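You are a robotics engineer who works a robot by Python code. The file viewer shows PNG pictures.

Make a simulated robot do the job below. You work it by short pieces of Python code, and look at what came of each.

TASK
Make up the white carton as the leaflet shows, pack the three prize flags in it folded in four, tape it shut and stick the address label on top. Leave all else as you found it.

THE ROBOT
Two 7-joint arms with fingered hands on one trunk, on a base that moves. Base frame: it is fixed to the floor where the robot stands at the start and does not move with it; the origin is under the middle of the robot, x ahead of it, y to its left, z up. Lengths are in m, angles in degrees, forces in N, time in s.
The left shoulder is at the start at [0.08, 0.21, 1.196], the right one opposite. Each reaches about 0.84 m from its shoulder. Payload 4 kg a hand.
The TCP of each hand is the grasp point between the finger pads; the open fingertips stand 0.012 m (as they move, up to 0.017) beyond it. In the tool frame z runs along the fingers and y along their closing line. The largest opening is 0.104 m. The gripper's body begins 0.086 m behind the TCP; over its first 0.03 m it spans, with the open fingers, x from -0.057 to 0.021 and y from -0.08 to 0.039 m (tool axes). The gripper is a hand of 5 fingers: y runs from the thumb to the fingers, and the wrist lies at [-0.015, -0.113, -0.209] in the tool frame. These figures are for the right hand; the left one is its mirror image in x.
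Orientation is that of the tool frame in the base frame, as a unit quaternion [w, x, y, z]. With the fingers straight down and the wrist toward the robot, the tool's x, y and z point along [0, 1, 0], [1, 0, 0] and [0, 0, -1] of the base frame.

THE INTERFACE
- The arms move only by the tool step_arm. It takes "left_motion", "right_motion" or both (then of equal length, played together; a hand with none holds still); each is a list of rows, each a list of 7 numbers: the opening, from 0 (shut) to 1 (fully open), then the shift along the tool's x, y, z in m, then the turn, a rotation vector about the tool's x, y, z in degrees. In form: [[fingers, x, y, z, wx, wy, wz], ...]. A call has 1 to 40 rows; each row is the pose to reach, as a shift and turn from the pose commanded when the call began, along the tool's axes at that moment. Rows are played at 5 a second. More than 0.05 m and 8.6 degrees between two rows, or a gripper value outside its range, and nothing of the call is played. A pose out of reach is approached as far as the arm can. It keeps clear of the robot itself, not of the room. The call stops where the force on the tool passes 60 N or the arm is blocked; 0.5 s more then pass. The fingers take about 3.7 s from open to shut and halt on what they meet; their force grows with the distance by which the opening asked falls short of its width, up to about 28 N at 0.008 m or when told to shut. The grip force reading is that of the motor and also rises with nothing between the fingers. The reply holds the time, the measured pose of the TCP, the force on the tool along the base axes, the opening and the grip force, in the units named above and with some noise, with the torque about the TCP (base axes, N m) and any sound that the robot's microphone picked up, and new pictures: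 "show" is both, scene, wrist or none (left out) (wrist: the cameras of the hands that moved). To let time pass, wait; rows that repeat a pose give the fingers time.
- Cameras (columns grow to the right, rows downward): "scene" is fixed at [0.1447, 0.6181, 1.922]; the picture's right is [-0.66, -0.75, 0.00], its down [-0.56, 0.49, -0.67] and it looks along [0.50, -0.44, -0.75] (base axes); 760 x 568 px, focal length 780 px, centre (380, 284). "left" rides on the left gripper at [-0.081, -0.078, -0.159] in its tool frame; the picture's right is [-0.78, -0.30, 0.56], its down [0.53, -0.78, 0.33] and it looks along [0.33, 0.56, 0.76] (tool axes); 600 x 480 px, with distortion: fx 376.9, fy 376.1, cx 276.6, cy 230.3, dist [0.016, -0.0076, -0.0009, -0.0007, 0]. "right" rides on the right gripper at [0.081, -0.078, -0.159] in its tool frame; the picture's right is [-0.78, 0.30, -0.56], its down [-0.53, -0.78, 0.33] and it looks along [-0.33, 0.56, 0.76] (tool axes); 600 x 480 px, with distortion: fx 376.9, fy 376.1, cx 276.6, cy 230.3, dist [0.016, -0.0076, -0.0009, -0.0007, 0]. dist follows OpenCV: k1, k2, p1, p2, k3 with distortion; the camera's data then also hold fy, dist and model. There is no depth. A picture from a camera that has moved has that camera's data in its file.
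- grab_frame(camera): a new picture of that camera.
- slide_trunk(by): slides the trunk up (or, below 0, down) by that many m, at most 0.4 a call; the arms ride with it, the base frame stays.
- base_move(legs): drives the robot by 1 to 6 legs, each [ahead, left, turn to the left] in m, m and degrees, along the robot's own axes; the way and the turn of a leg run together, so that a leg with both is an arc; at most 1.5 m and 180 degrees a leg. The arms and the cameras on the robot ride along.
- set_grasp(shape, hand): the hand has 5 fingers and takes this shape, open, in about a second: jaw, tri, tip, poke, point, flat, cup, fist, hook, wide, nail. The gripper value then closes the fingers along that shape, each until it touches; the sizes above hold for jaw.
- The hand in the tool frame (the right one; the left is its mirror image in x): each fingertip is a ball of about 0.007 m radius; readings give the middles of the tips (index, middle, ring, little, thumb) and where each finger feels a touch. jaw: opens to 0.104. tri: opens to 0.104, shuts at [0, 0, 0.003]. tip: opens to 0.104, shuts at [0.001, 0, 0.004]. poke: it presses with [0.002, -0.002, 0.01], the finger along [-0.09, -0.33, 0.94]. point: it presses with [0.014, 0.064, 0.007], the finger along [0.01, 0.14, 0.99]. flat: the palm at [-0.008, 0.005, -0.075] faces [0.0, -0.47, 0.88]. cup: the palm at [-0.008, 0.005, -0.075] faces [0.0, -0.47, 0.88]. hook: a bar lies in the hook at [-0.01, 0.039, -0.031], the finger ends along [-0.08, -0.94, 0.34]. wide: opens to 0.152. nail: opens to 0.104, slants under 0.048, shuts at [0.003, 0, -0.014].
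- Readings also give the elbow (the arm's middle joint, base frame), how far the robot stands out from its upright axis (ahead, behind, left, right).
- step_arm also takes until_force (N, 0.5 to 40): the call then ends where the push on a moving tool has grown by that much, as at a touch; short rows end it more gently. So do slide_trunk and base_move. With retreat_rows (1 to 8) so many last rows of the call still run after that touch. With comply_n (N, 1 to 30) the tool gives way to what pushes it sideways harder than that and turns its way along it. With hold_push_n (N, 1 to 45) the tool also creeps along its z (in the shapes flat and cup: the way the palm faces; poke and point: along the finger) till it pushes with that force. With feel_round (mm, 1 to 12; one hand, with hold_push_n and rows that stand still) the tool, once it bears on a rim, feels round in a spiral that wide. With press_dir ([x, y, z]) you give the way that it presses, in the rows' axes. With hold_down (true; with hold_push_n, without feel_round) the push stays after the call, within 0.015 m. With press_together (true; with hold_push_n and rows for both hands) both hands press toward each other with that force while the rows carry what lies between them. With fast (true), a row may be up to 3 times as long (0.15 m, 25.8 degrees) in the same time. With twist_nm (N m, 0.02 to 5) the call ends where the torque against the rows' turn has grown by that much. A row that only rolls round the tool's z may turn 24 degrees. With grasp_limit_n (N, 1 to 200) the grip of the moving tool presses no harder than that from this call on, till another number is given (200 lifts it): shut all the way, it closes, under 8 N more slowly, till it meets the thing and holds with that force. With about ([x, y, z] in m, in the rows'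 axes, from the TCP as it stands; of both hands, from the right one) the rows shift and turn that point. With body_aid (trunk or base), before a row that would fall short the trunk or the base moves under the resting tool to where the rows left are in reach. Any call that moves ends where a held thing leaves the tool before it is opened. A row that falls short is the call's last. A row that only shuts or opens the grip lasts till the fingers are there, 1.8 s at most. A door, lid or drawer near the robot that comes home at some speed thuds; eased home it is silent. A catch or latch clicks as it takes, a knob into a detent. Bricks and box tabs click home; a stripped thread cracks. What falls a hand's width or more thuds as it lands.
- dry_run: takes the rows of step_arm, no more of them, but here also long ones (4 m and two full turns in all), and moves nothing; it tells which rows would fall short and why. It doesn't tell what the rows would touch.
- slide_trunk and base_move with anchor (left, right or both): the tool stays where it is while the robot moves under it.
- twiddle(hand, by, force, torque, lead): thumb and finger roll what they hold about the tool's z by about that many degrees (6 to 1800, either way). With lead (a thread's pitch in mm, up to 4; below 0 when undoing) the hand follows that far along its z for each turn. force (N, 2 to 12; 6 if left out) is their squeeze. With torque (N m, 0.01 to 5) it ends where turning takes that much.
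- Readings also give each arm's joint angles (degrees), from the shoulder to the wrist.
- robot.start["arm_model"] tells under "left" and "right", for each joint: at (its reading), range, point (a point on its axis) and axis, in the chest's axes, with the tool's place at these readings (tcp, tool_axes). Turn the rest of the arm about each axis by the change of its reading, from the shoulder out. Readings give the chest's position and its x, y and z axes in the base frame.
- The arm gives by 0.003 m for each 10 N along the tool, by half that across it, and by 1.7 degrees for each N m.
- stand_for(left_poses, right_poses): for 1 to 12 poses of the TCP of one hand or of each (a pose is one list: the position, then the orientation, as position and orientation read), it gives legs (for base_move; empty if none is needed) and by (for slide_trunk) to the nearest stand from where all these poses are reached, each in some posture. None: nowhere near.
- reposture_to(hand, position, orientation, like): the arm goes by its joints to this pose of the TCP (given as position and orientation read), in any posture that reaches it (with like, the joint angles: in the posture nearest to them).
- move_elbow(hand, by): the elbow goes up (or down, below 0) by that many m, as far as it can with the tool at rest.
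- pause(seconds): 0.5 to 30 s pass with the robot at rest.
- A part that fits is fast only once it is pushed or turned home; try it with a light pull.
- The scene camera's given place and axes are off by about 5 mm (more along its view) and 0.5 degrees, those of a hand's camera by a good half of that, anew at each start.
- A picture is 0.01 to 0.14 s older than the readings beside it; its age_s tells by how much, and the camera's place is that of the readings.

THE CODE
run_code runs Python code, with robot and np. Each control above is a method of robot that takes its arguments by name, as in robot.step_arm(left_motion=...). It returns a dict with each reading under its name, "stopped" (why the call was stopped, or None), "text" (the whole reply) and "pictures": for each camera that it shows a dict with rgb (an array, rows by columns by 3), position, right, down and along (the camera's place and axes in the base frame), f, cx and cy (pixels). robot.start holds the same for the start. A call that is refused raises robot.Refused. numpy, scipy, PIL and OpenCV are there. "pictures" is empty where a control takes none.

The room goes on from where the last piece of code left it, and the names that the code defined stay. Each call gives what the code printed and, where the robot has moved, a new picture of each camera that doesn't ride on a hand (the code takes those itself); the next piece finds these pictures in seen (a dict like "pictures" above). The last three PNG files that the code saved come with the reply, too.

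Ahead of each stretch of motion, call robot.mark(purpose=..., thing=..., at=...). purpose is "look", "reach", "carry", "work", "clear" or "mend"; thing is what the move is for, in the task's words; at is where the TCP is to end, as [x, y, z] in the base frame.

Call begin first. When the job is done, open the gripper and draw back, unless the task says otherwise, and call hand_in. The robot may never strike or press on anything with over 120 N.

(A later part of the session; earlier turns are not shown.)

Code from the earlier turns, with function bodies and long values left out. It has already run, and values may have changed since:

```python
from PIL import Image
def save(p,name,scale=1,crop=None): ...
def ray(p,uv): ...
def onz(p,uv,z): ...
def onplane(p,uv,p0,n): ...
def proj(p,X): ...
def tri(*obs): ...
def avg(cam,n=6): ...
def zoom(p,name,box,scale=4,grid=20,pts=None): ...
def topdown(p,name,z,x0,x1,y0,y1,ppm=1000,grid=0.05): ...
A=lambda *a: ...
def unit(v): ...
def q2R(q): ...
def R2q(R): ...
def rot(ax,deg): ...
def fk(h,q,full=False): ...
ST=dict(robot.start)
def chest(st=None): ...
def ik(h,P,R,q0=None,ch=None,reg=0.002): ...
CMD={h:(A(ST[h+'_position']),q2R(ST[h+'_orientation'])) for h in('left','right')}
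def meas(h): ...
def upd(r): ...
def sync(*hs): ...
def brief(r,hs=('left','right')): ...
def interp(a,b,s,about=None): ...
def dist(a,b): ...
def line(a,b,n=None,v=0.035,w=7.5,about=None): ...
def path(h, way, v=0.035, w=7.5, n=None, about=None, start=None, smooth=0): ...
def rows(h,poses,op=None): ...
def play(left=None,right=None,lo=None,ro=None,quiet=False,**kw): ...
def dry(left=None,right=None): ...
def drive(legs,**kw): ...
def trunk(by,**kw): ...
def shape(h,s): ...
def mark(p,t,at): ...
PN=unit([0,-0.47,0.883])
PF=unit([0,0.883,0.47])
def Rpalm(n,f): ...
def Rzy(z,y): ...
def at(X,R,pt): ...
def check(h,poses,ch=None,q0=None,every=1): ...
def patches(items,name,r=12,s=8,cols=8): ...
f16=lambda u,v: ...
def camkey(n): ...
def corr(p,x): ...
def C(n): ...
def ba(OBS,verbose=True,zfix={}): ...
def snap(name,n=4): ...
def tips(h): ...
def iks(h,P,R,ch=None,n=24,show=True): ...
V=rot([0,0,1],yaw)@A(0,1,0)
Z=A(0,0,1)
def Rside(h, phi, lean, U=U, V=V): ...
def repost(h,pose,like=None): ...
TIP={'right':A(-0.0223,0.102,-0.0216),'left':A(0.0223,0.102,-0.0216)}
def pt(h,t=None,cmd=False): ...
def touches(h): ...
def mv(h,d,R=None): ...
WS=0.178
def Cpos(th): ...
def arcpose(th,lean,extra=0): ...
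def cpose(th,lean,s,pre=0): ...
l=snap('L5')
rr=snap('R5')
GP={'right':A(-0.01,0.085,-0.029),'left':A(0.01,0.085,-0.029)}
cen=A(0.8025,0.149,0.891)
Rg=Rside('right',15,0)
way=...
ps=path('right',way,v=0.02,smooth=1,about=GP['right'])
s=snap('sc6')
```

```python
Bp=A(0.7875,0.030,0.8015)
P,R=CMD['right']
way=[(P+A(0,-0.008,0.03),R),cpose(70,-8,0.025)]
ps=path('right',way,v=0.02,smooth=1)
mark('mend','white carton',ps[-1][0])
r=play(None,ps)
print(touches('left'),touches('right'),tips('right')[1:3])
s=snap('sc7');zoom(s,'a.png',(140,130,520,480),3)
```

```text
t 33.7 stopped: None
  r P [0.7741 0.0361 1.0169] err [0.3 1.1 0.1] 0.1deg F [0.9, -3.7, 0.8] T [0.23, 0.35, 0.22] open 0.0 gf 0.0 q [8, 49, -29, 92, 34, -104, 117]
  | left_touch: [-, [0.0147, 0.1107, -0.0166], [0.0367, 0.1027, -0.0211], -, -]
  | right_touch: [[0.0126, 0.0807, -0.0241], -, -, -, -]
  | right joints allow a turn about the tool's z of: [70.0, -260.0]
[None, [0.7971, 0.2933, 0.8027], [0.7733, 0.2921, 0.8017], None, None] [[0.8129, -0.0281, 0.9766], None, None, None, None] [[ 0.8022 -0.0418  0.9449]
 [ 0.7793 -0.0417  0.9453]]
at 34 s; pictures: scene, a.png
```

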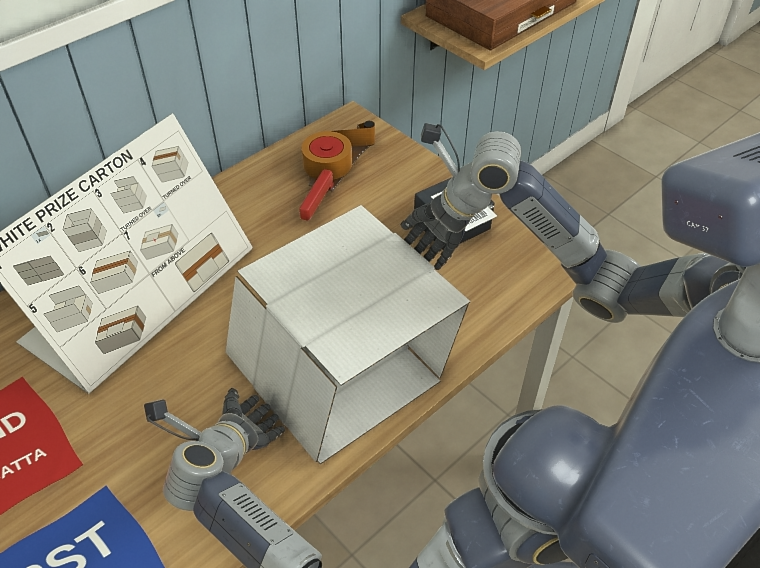

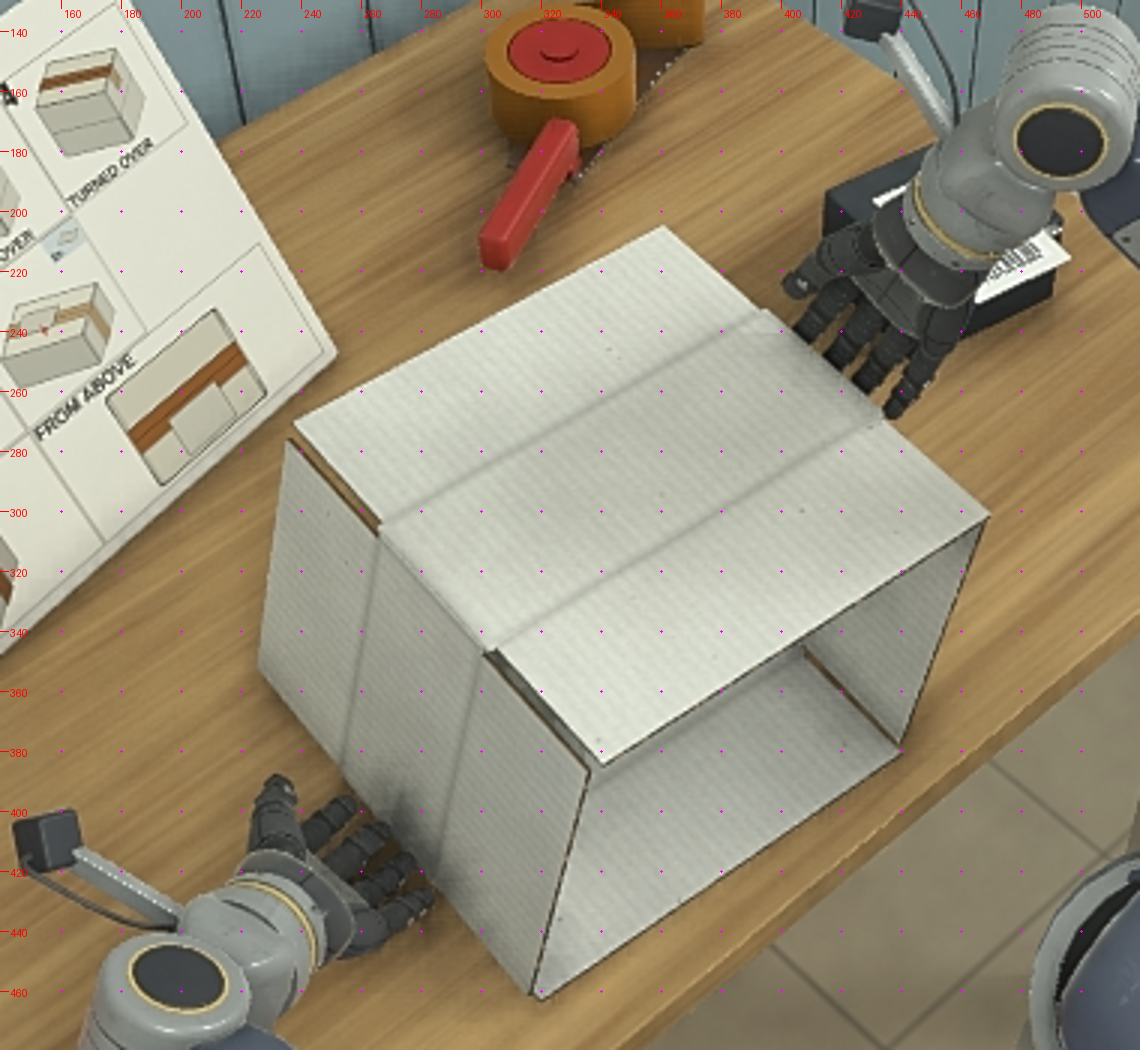

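```python
for n,uv,z in[('bNL',(319.5,462),.8025),('bNR',(439,380.5),.8025),('tNL',(340.5,384),.974),('tNR',(469,300.5),.974),('tFL',(237,270.5),.974),('tFR',(360.5,204.5),.974)]:
    print(n,onz(s,uv,z))
def wpose(th,lean,r=WS-0.02):
    d=Cpos(th)/WS;nn=np.cos(np.radians(th))*(-Z)+np.sin(np.radians(th))*(-V)
    return at(Bp+d*r+nn*0.010,Rside('right',25,lean),TIP['right'])
ps=[cpose(77,-12,.024),cpose(85,-16,.023),cpose(93,-20,.022),cpose(101,-23,.022),wpose(110,-24),wpose(117,-24),wpose(123,-24),wpose(129,-24),wpose(135,-24)]
print(np.array([P+R@TIP['right'] for P,R in ps]))
t0=pt('left',cmd=True);print(t0)
pl=[at(t0+V*dy+Z*0.001,Rside('left',25,ln),TIP['left']) for dy,ln in[(0,36),(0,40),(0,44),(0,48),(.002,52),(.004,55),(.006,57),(.008,58),(.01,58)]]
check('right',ps,every=4);check('left',pl,every=4)
P,R=pl[-1];print('left wrist',P+R@A(.015,-.113,-.209),'cam',P+R@A(-.081,-.078,-.159))
dry(pl,ps)
```

```text
bNL [0.6628 0.2877 0.8025]
bNR [0.6498 0.036  0.8025]
tNL [0.6619 0.2374 0.974 ]
tNR [ 0.6507 -0.0169  0.974 ]
tFL [0.9463 0.2239 0.974 ]
tFR [ 0.9342 -0.0314  0.974 ]
[[ 0.7893 -0.0228  0.9531]
 [ 0.7885  0.0005  0.9589]
 [ 0.7877  0.0243  0.9613]
 [ 0.7869  0.048   0.9591]
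 [ 0.786   0.0746  0.9534]
 [ 0.7854  0.0928  0.9468]
 [ 0.7849  0.1076  0.9395]
 [ 0.7845  0.1216  0.9306]
 [ 0.784   0.1346  0.9203]]
[0.7853 0.2934 0.8074]
r 0 [   4.   53.  -32.   90.   31. -106.  120.] err 0.000 0.0 margin 9 elbow [ 0.53 -0.18  1.  ]
r 4 [ -14.   63.  -39.   72.   24. -105.  130.] err 0.000 0.0 margin 10 elbow [ 0.56 -0.11  1.05]
r 8 [-23.  64. -41.  60.  22. -97. 134.] err 0.000 0.0 margin 18 elbow [ 0.55 -0.07  1.05]
l 0 [ 65.  44. -64.  65. 103. -74.  73.] err 0.000 0.0 margin 41 elbow [0.37 0.45 0.97]
l 4 [ 60.  43. -57.  48. 117. -84.  63.] err 0.000 0.0 margin 31 elbow [0.38 0.44 0.97]
l 8 [ 56.  44. -54.  37. 122. -89.  58.] err 0.000 0.0 margin 26 elbow [0.4  0.44 0.97]
left wrist [0.6659 0.5498 0.8888] cam [0.7766 0.5314 0.9077]
every row is in reach
left fingertips at the last pose, as now bent (base frame): [[0.812, 0.319, 0.822], [0.797, 0.302, 0.81], [0.773, 0.302, 0.809], [0.743, 0.313, 0.813], [0.817, 0.367, 0.846]]
right fingertips at the last pose, as now bent (base frame): [[0.813, 0.147, 0.937], [0.797, 0.135, 0.92], [0.774, 0.134, 0.92], [0.742, 0.139, 0.933], [0.813, 0.163, 0.983]]
at 34 s; pictures: scene
```

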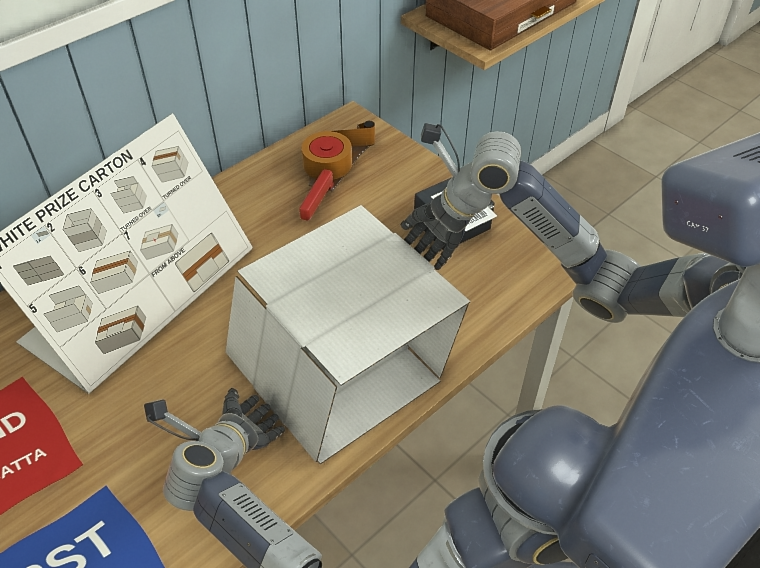

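```python
mark('work','white carton',ps[-1][0])
r=play(pl,ps,until_force=15)
print(touches('left'),touches('right'))
s=snap('sc8');zoom(s,'a.png',(100,170,480,520),3)
```

```text
t 42.4 stopped: None
  l P [0.7703 0.3372 0.9079] err [ 0.   0.4 -0.7] 0.1deg F [-6.9, -4.9, -1.2] T [0.11, -0.35, 1.19] open 0.0 gf 0.0 q [56, 43, -52, 37, 120, -89, 58]
  r P [0.7683 0.228  0.9689] err [ 0.9 -0.6  1.1] 0.8deg F [-0.2, -6.7, 4.9] T [0.05, -0.02, 0.39] open 0.0 gf 0.1 q [-23, 64, -41, 60, 21, -97, 134]
  | left_touch: [-, [0.0107, 0.1048, -0.0127], [0.0343, 0.0931, -0.0441], -, -]
  | right_touch: [-, [-0.0112, 0.1062, -0.0153], [-0.0327, 0.0975, -0.0182], -, -]
  | left joints allow a turn about the tool's z of: [100.0, -30.0]
  | right joints allow a turn about the tool's z of: [70.0, -330.0]
[None, [0.7986, 0.2997, 0.8128], [0.7659, 0.3212, 0.8006], None, None] [None, [0.797, 0.1363, 0.9198], [0.7737, 0.1368, 0.9184], None, None]
at 42 s; pictures: scene, a.png
```

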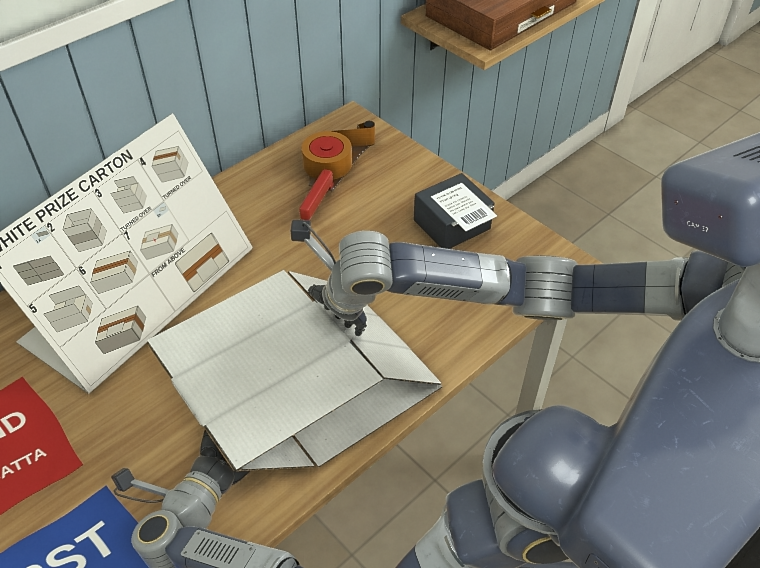

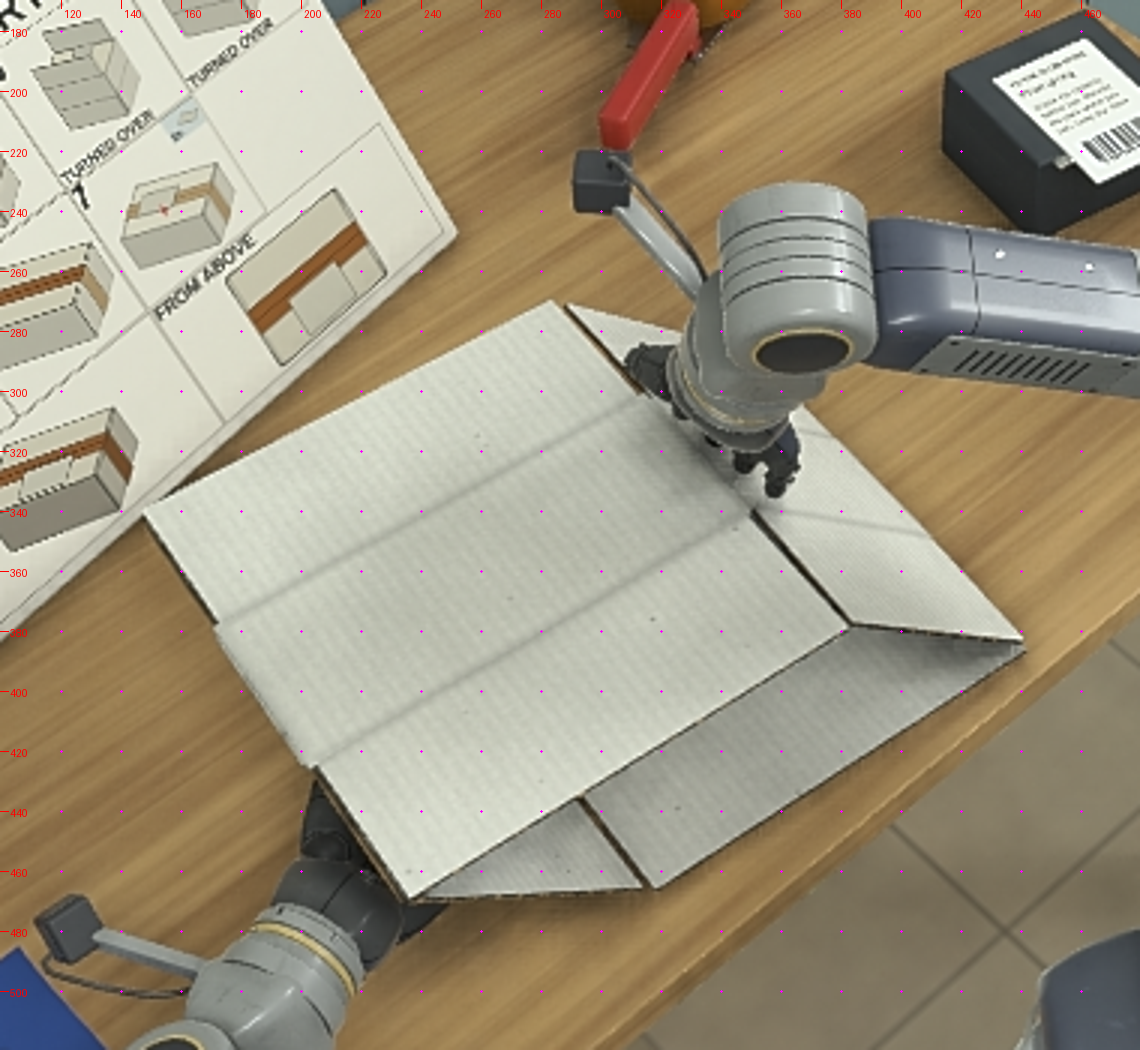

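```python
back=[wpose(127,-24),wpose(119,-24),wpose(110,-23),cpose(101,-20,.024),cpose(93,-14,.025),cpose(86,-8,.027),cpose(80,-3,.03)]
pl=[at(t0+V*dy+Z*0.004,Rside('left',25,ln),TIP['left']) for dy,ln in[(.011,56),(.011,51),(.011,45),(.011,39),(.011,33),(.011,27),(.011,22)]]
mark('reach','white carton',back[-1][0])
r=play(pl,back)
print(touches('left'),touches('right'),tips('right')[1:3])
s=snap('sc9');zoom(s,'a.png',(140,150,520,500),3)
```

```text
t 44.3 stopped: None
  l P [0.7726 0.2722 0.9115] err [ 0.2 -0.3 -0.8] 0.2deg F [-2.6, -4.5, -2.8] T [0.12, -0.56, 0.4] open 0.0 gf 0.1 q [67, 47, -70, 76, 91, -68, 83]
  r P [0.7741 0.0605 1.0255] err [1.2 0.3 0. ] 0.3deg F [-1.4, -3.8, 4.2] T [-0.11, 0.3, 0.31] open 0.0 gf 0.0 q [6, 49, -28, 92, 36, -101, 120]
  | right_touch: [[0.013, 0.0932, -0.0202], -, -, -, -]
  | left joints allow a turn about the tool's z of: [140.0, -80.0]
  | right joints allow a turn about the tool's z of: [70.0, -260.0]
None [[0.8186, -0.0031, 0.9685], None, None, None, None] [[ 0.8025 -0.0099  0.9487]
 [ 0.7792 -0.0097  0.9481]]
at 44 s; pictures: scene, a.png
```

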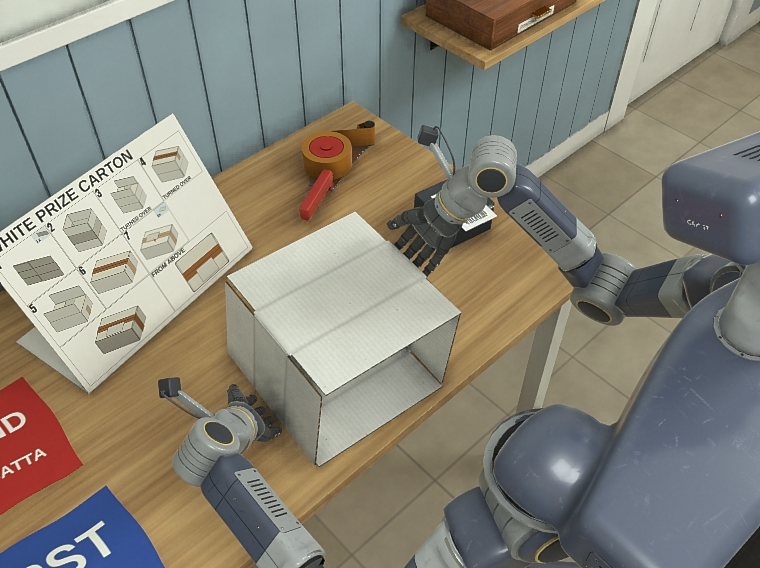

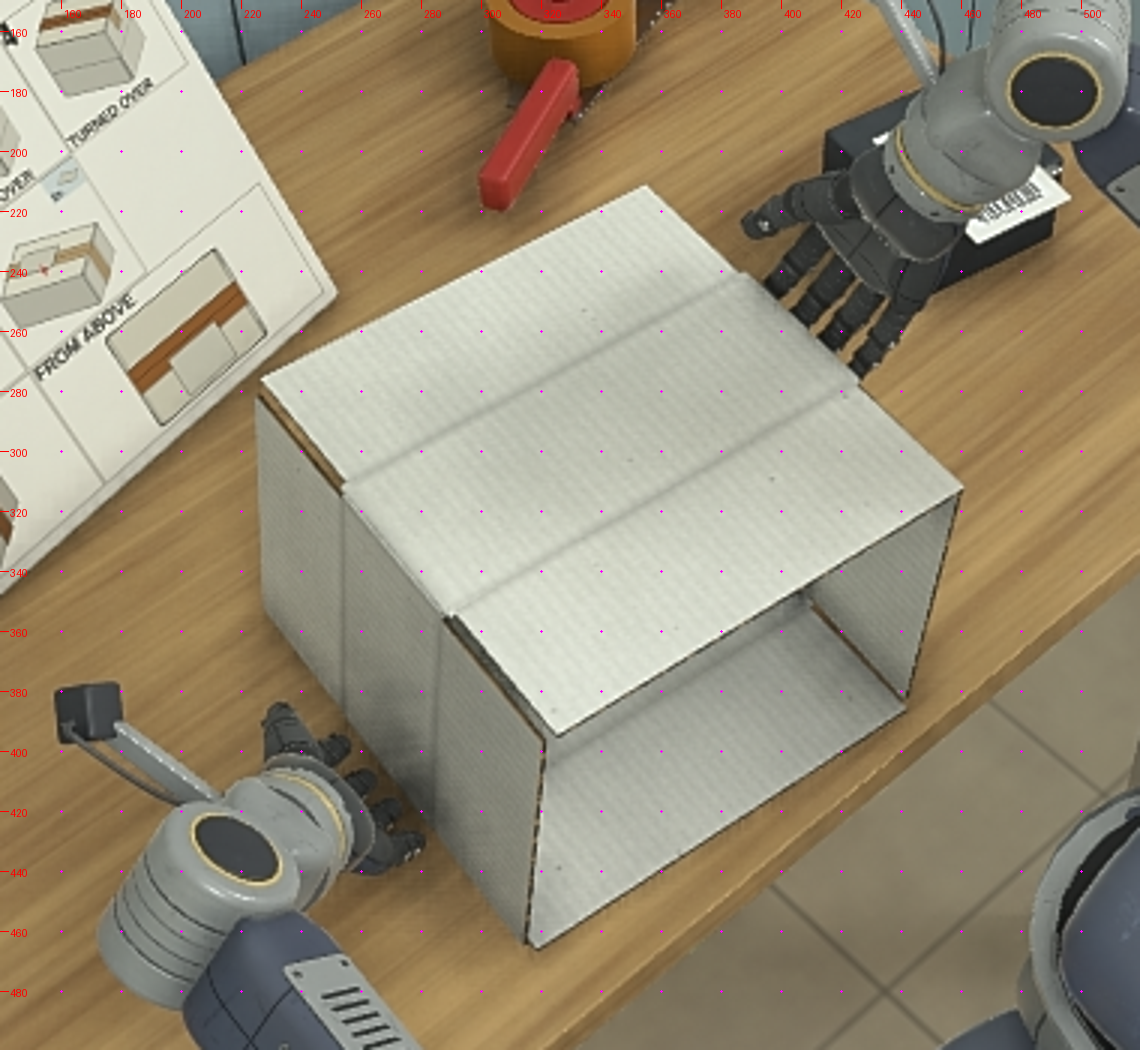

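```python
def tube(s,bNL,bNR,tNL,tNR):
    a=onz(s,bNL,.8025);b=onz(s,bNR,.8025);v=unit(a-b);u=np.cross(v,Z)
    c=onplane(s,tNL,a,u);d=onplane(s,tNR,a,u)
    print('yaw %.1f'%np.degrees(np.arctan2(u[1],u[0])),a,b,c,d,'theta',[round(np.degrees(np.arctan2((p-q)[2],-(p-q)@v)),1) for p,q in((c,a),(d,b))])
tube(s,(318.5,465.5),(441,386),(325,394.5),(460,311.5))
back=[cpose(76,-2,.03),cpose(72,0,.03)]
mark('reach','white carton',back[-1][0])
r=play(None,back+back[-1:]*2)
print(touches('left'),touches('right'),tips('right')[1:3])
s=snap('sc10');zoom(s,'a.png',(200,170,500,480),3)
```

```text
yaw -4.4 [0.659  0.2927 0.8025] [0.6394 0.0413 0.8025] [0.6571 0.2693 0.9839] [0.6376 0.0178 0.9863] theta [np.float64(82.6), np.float64(82.7)]
t 45.2 stopped: None
  r P [0.7748 0.0341 1.0222] err [ 1.   0.6 -0.4] 0.3deg F [-1.0, -2.1, 3.1] T [-0.32, 0.23, 0.13] open 0.096 gf 0.1 q [9, 46, -26, 93, 38, -100, 116]
  | left_mean force: [-2.59, -4.45, -2.67]
  | right_mean force: [-0.4, -2.19, 2.68]
  | right joints allow a turn about the tool's z of: [70.0, -250.0]
None None [[ 0.8027 -0.0319  0.9414]
 [ 0.7794 -0.0318  0.9411]]
at 45 s; pictures: scene, a.png
```

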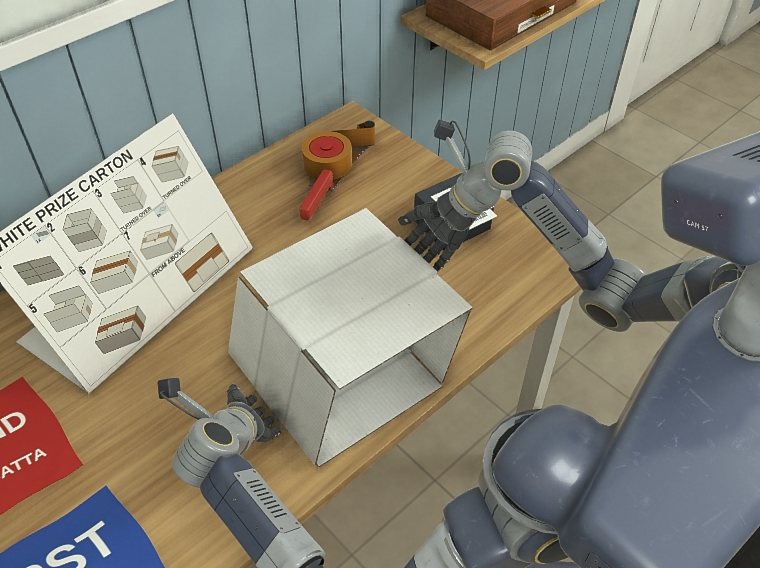

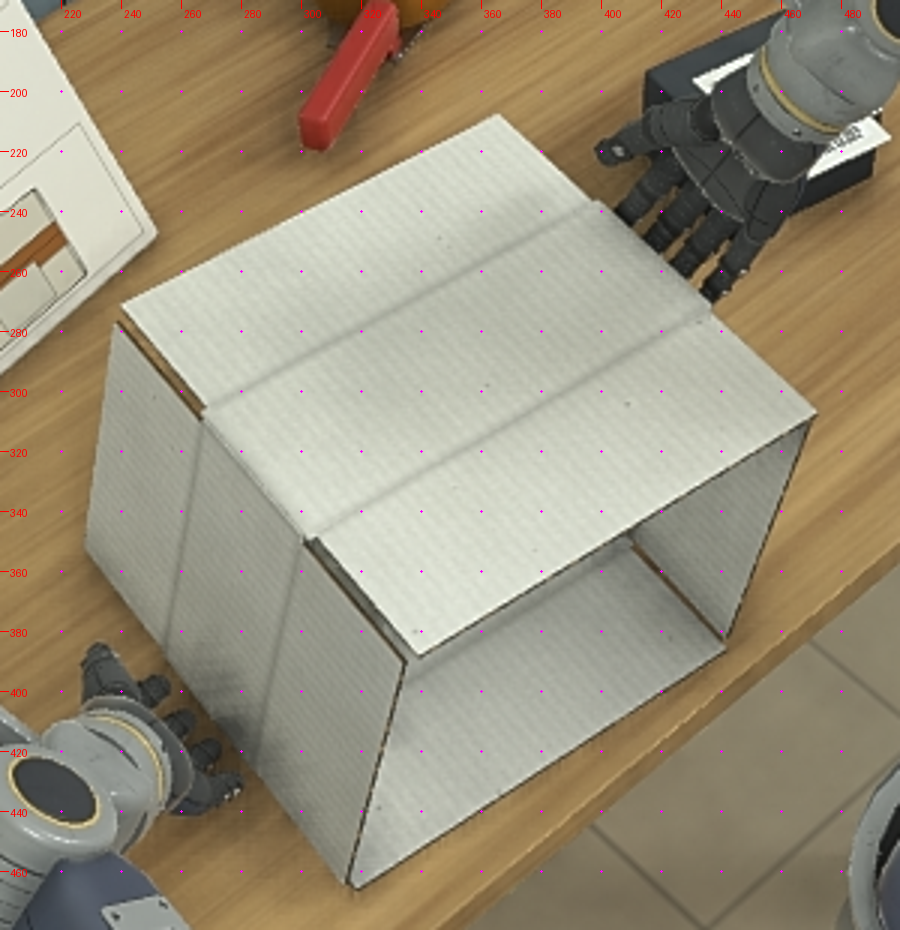

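```python
tube(s,(318.5,465.5),(441,386),(339.5,388),(471.3,307))
Bp=A(0.7875,0.029,0.8015)
ps=[cpose(79,-7,.028),cpose(86,-13,.025),cpose(93,-19,.022),cpose(101,-23,.022),wpose(110,-24),wpose(117,-24),wpose(124,-24),wpose(130,-24),wpose(136,-24),wpose(142,-24),wpose(147,-24),wpose(152,-24)]
pl=[at(t0+V*dy+Z*dz,Rside('left',25,ln),TIP['left']) for dy,dz,ln in[(0.004,.002,27),(0.001,.002,32),(0,.002,37),(0,.002,42),(.001,.002,46),(.004,.002,50),(.012,.003,52),(.028,.004,53),(.046,.004,54),(.064,.004,54),(.08,.004,54),(.09,.004,54)]]
def dense(ps,h,k=2):
    out=[];a=CMD[h]
    for b in ps: out+=line(a,b,k);a=b
    return out
ps=dense(ps,'right');pl=dense(pl,'left')
ps+=ps[-1:]*8;pl+=pl[-1:]*8
mark('work','white carton',ps[-1][0])
r=play(pl,ps)
print(touches('left'),touches('right'))
```

```text
yaw -4.4 [0.659  0.2927 0.8025] [0.6394 0.0413 0.8025] [0.6552 0.2446 0.9782] [ 0.6357 -0.0061  0.98  ] theta [np.float64(74.6), np.float64(75.0)]
t 52.8 stopped: None
  l P [0.7684 0.4098 0.9127] err [ 0.6  0.1 -1. ] 0.3deg F [-6.4, -3.9, -4.0] T [0.08, -0.24, 0.93] open 0.0 gf 0.0 q [54, 54, -52, 20, 121, -98, 51]
  r P [0.7672 0.2589 0.9316] err [ 0.8  1.2 -0.4] 0.3deg F [-0.8, -4.3, 2.9] T [0.23, 0.16, 0.22] open 0.0 gf 0.0 q [-27, 64, -42, 52, 20, -90, 136]
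  | left_mean force: [-6.64, -4.14, -3.65]
  | left_touch: [[-0.0096, 0.0901, -0.0135], -, [0.0335, 0.0946, -0.0179], -, -]
  | right_mean force: [-0.62, -4.58, 6.12]
  | right_touch: [-, [-0.0109, 0.1047, -0.0103], -, -, -]
  | left joints allow a turn about the tool's z of: [90.0, -10.0]
  | right joints allow a turn about the tool's z of: [60.0, -220.0]
[[0.8085, 0.3931, 0.8321], None, [0.7707, 0.3792, 0.8155], None, None] [None, [0.797, 0.1722, 0.8789], None, None, None]
at 53 s; pictures: scene
```

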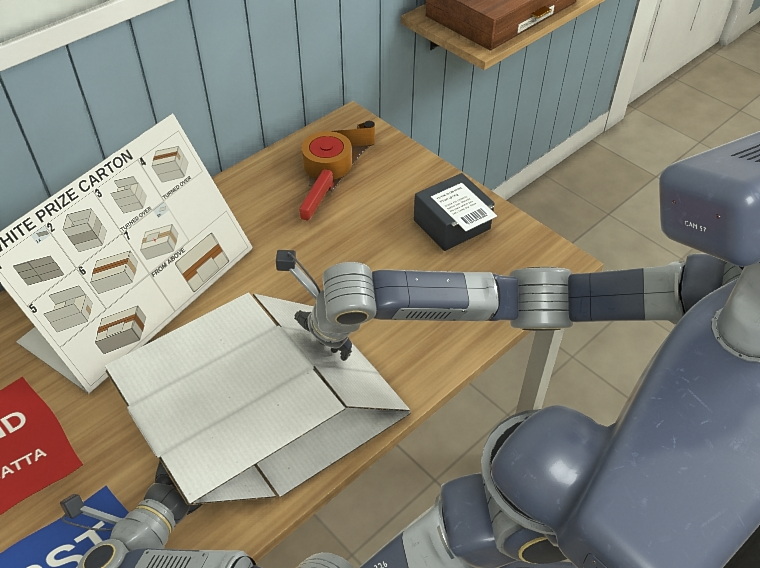

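```python
s=snap('sc11');zoom(s,'a.png',(90,270,430,530),3.5)
tube(s,(279,497),(409,411),(191,503),(346,406))
print(tips('left'),tips('right'))
```

```text
yaw -4.0 [0.6568 0.3717 0.8025] [0.6387 0.1164 0.8025] [0.6655 0.4958 0.9377] [0.6475 0.2405 0.9354] theta [np.float64(132.6), np.float64(133.1)]
[[0.8098 0.3982 0.8284]
 [0.7961 0.3849 0.8111]
 [0.7708 0.3834 0.8112]
 [0.7402 0.3959 0.8155]
 [0.815  0.4459 0.8537]] [[0.811  0.1738 0.9037]
 [0.797  0.1677 0.8849]
 [0.7715 0.1651 0.8844]
 [0.7416 0.1682 0.8966]
 [0.8175 0.1961 0.9524]]
at 53 s; pictures: a.png
```

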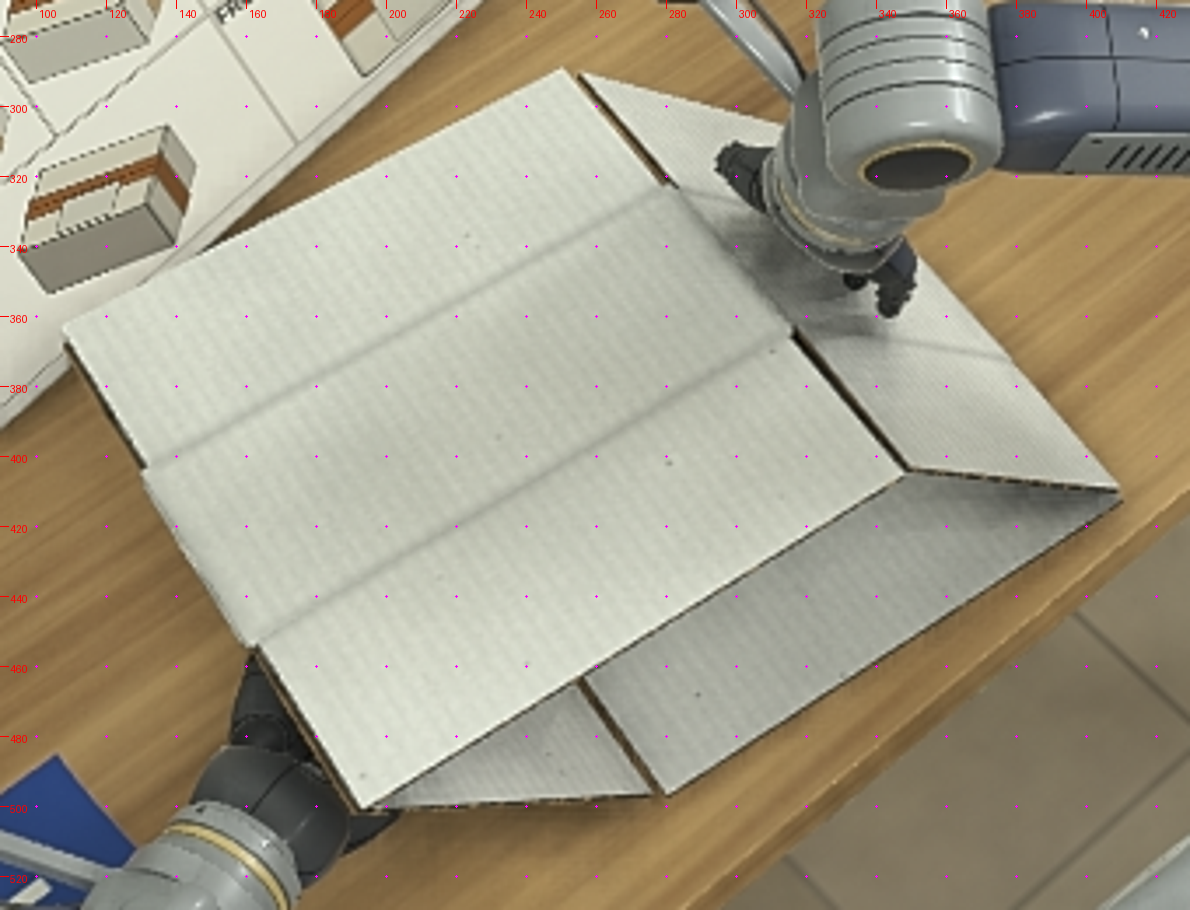

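```python
def rp(y,z,lean): return at([0.784,y,z],Rside('right',25,lean),TIP['right'])
ps=[rp(.182,.900,-21),rp(.198,.917,-18),rp(.213,.934,-15),rp(.222,.9425,-12),rp(.24,.943,-9),rp(.258,.942,-6),rp(.275,.940,-4),rp(.272,.932,-4),rp(.268,.923,-4),rp(.264,.914,-4),rp(.260,.905,-4),rp(.256,.897,-4),rp(.252,.890,-4)]
ps+=ps[-1:]*3
tl=pt('left',cmd=True)
pl=[CMD['left']]*7+line(CMD['left'],at(tl+V*0.012,Rside('left',25,54),TIP['left']),3);pl+=pl[-1:]*(len(ps)-len(pl))
check('right',ps,every=6);check('left',pl[-1:])
mark('work','white carton',ps[-1][0])
r=play(pl,ps)
print(touches('left'),touches('right'))
s=snap('sc12');zoom(s,'a.png',(90,270,460,530),3.5)
```

```text
r 0 [-28.  66. -40.  52.  22. -90. 136.] err 0.000 0.0 margin 25 elbow [ 0.54 -0.04  1.06]
r 6 [-33.  70. -34.  48.  27. -79. 140.] err 0.000 0.0 margin 32 elbow [ 0.54 -0.02  1.08]
r 12 [-29.  62. -35.  53.  26. -76. 139.] err 0.000 0.0 margin 33 elbow [ 0.53 -0.04  1.04]
r 15 [-29.  62. -35.  53.  26. -76. 139.] err 0.000 0.0 margin 33 elbow [ 0.53 -0.04  1.04]
l 0 [  52.   57.  -52.   13.  122. -101.   49.] err 0.000 0.0 margin 11 elbow [0.44 0.47 1.02]
t 57.4 stopped: stopped in row 14 (right hand): the force on the tool passed its limit at 62 N (the readings are from after the stop); the commanded pose is now the measured one
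  l P [0.7673 0.4208 0.9132] err [-0.1 -0.9 -0.5] 0.1deg F [-5.0, -5.6, -3.5] T [0.07, -0.47, 0.94] open 0.0 gf 0.1 q [52, 56, -51, 14, 121, -100, 48]
  r P [0.7671 0.3359 1.0133] err [-0.9 11.9 46.3] 4.9deg F [-1.2, -1.8, 9.0] T [-0.28, 0.04, 0.18] open 0.0 gf 0.0 q [-32, 69, -36, 50, 24, -81, 140]
  | right_touch: [-, -, [-0.0392, 0.1085, -0.0292], -, -]
  | left joints allow a turn about the tool's z of: [80.0, 0.0]
  | right joints allow a turn about the tool's z of: [60.0, -210.0]
  | stops so far: 1, the hardest at 62 N
  | stopped in row 14 (right hand): the force on the tool passed its limit at 62 N (the readings are from after the stop); the commanded pose is now the measured one
None [None, None, [0.7727, 0.2475, 0.9339], None, None]
at 57 s; hardest force stop 62 N; pictures: scene, a.png
```

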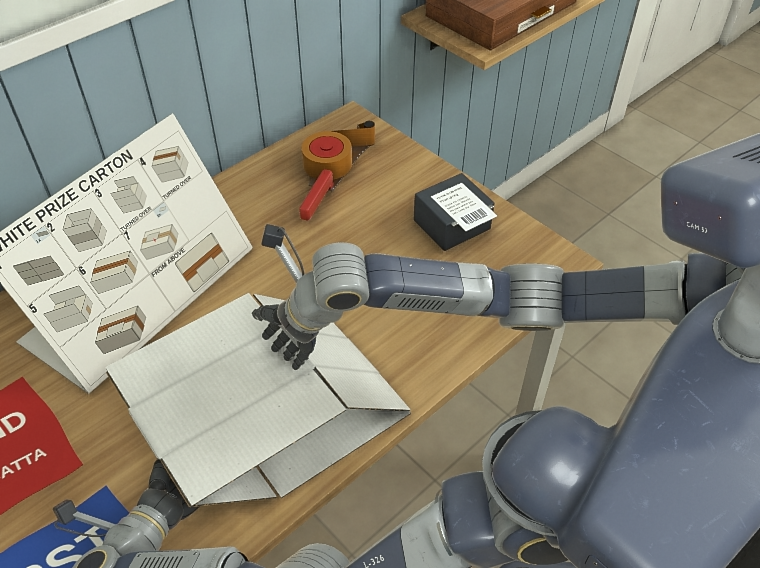

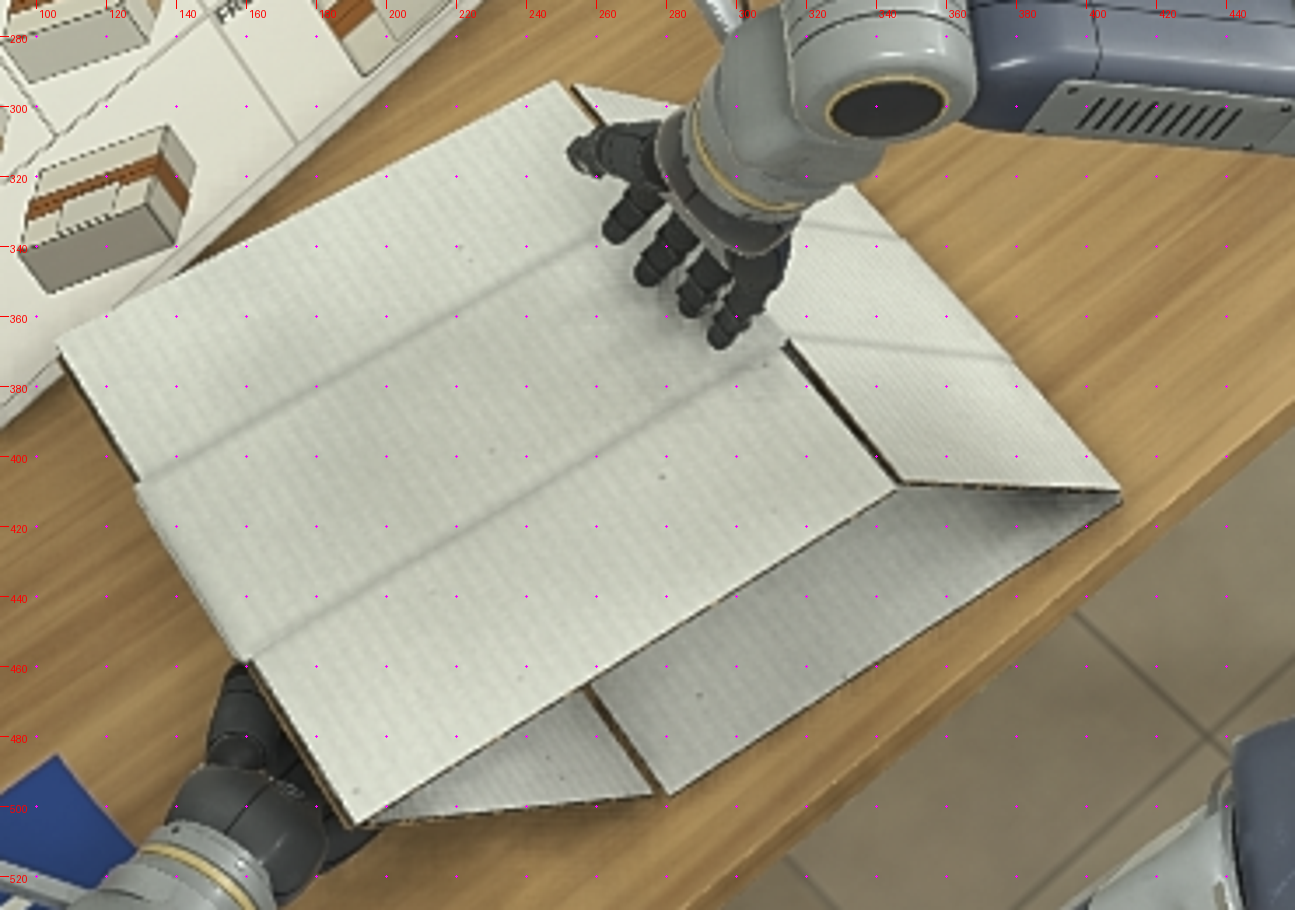

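```python
def top(th,lean): return rp(0.103-0.178*np.cos(np.radians(th))+0.023,0.8015+0.18*np.sin(np.radians(th))+0.010,lean)
ps=[top(129,-4),top(122,-4),top(115,-4),top(108,-3),top(101,-2),rp(.135,.996,0),rp(.11,1.0,2),rp(.08,1.0,4),rp(.05,.995,6),rp(.025,.98,8),rp(.012,.955,10)]
tl=pt('left',cmd=True)
pl=[CMD['left']]*2+line(CMD['left'],at([0.785,0.405,0.86],Rside('left',20,0),TIP['left']),9,about=TIP['left'])
mark('mend','white carton',ps[-1][0])
r=play(pl,ps)
print(touches('left'),touches('right'))
s=snap('sc13');zoom(s,'a.png',(130,200,480,520),3)
```

```text
t 60.2 stopped: None
  l P [0.7803 0.338  0.9425] err [-0.6  0.2 -0.2] 0.3deg F [-0.5, -2.9, -2.2] T [0.15, -0.29, 0.06] open 0.0 gf 0.0 q [64, 65, -72, 76, 84, -77, 92]
  r P [0.769  0.0621 1.0422] err [ 0.3 -1.2 -5. ] 0.9deg F [-1.6, -5.4, 3.5] T [-0.02, 0.04, 0.3] open 0.0 gf 0.1 q [6, 43, -20, 94, 43, -96, 118]
  | left joints allow a turn about the tool's z of: [150.0, -70.0]
  | right joints allow a turn about the tool's z of: [80.0, -250.0]
  | stops so far: 1, the hardest at 62 N
None None
at 60 s; pictures: scene, a.png
```

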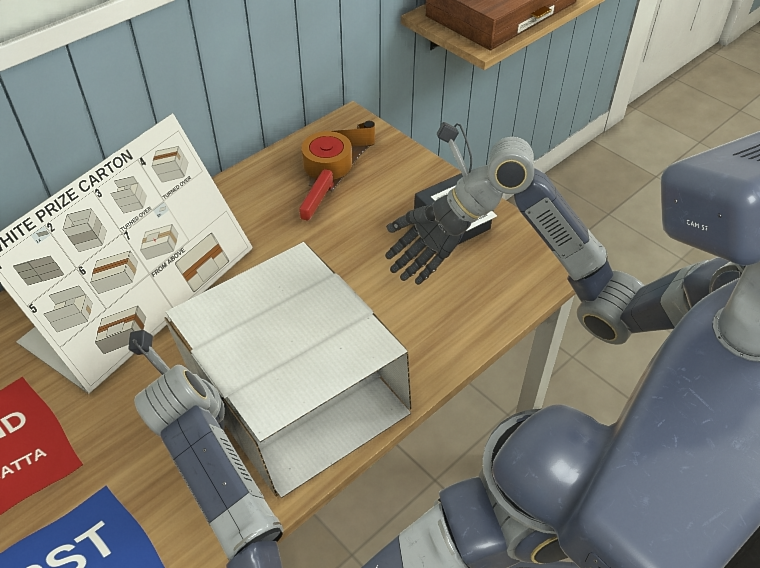

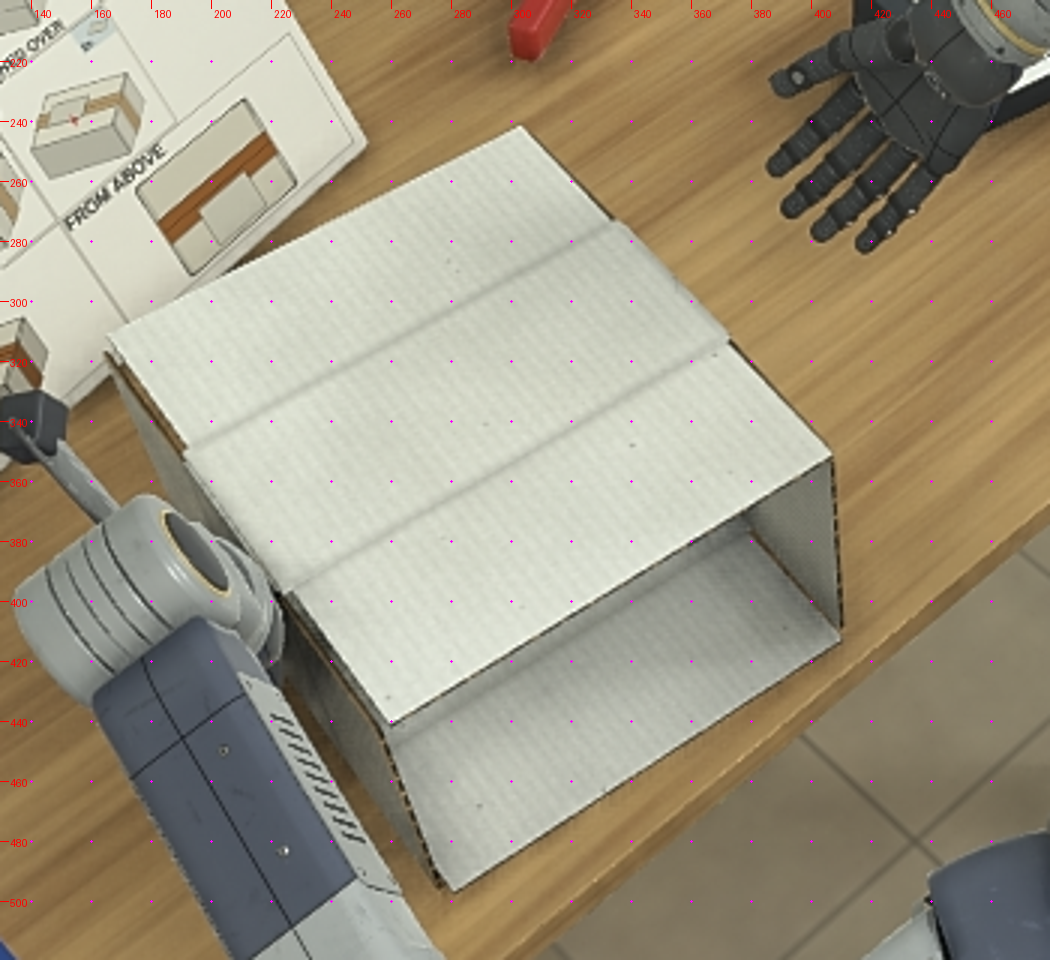

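```python
tube(s,(281,496),(409,412),(259.5,441),(406.3,351.5))
print(ST['chest position'],ST['trunk travel left (down, up)'])
```

```text
yaw -4.3 [0.6561 0.3684 0.8025] [0.6373 0.1177 0.8025] [0.6572 0.383  0.9836] [0.6382 0.1298 0.9815] theta [np.float64(94.6), np.float64(93.9)]
[0.2242, 0.0522, 1.1958] [-0.571, 0.269]
at 60 s; pictures: none, as the robot has not moved
```

```python
zoom(C('R1'),'a.png',(190,0,370,90),7,10)
zoom(C('L3'),'b.png',(450,100,570,215),8,10)
l=snap('L13');rr=snap('R13')
im=Image.new('RGB',(1200,480));im.paste(Image.fromarray(l['rgb']),(0,0));im.paste(Image.fromarray(rr['rgb']),(600,0));im.save('c.png')
```

```text
at 60 s; pictures: a.png, b.png, c.png
```

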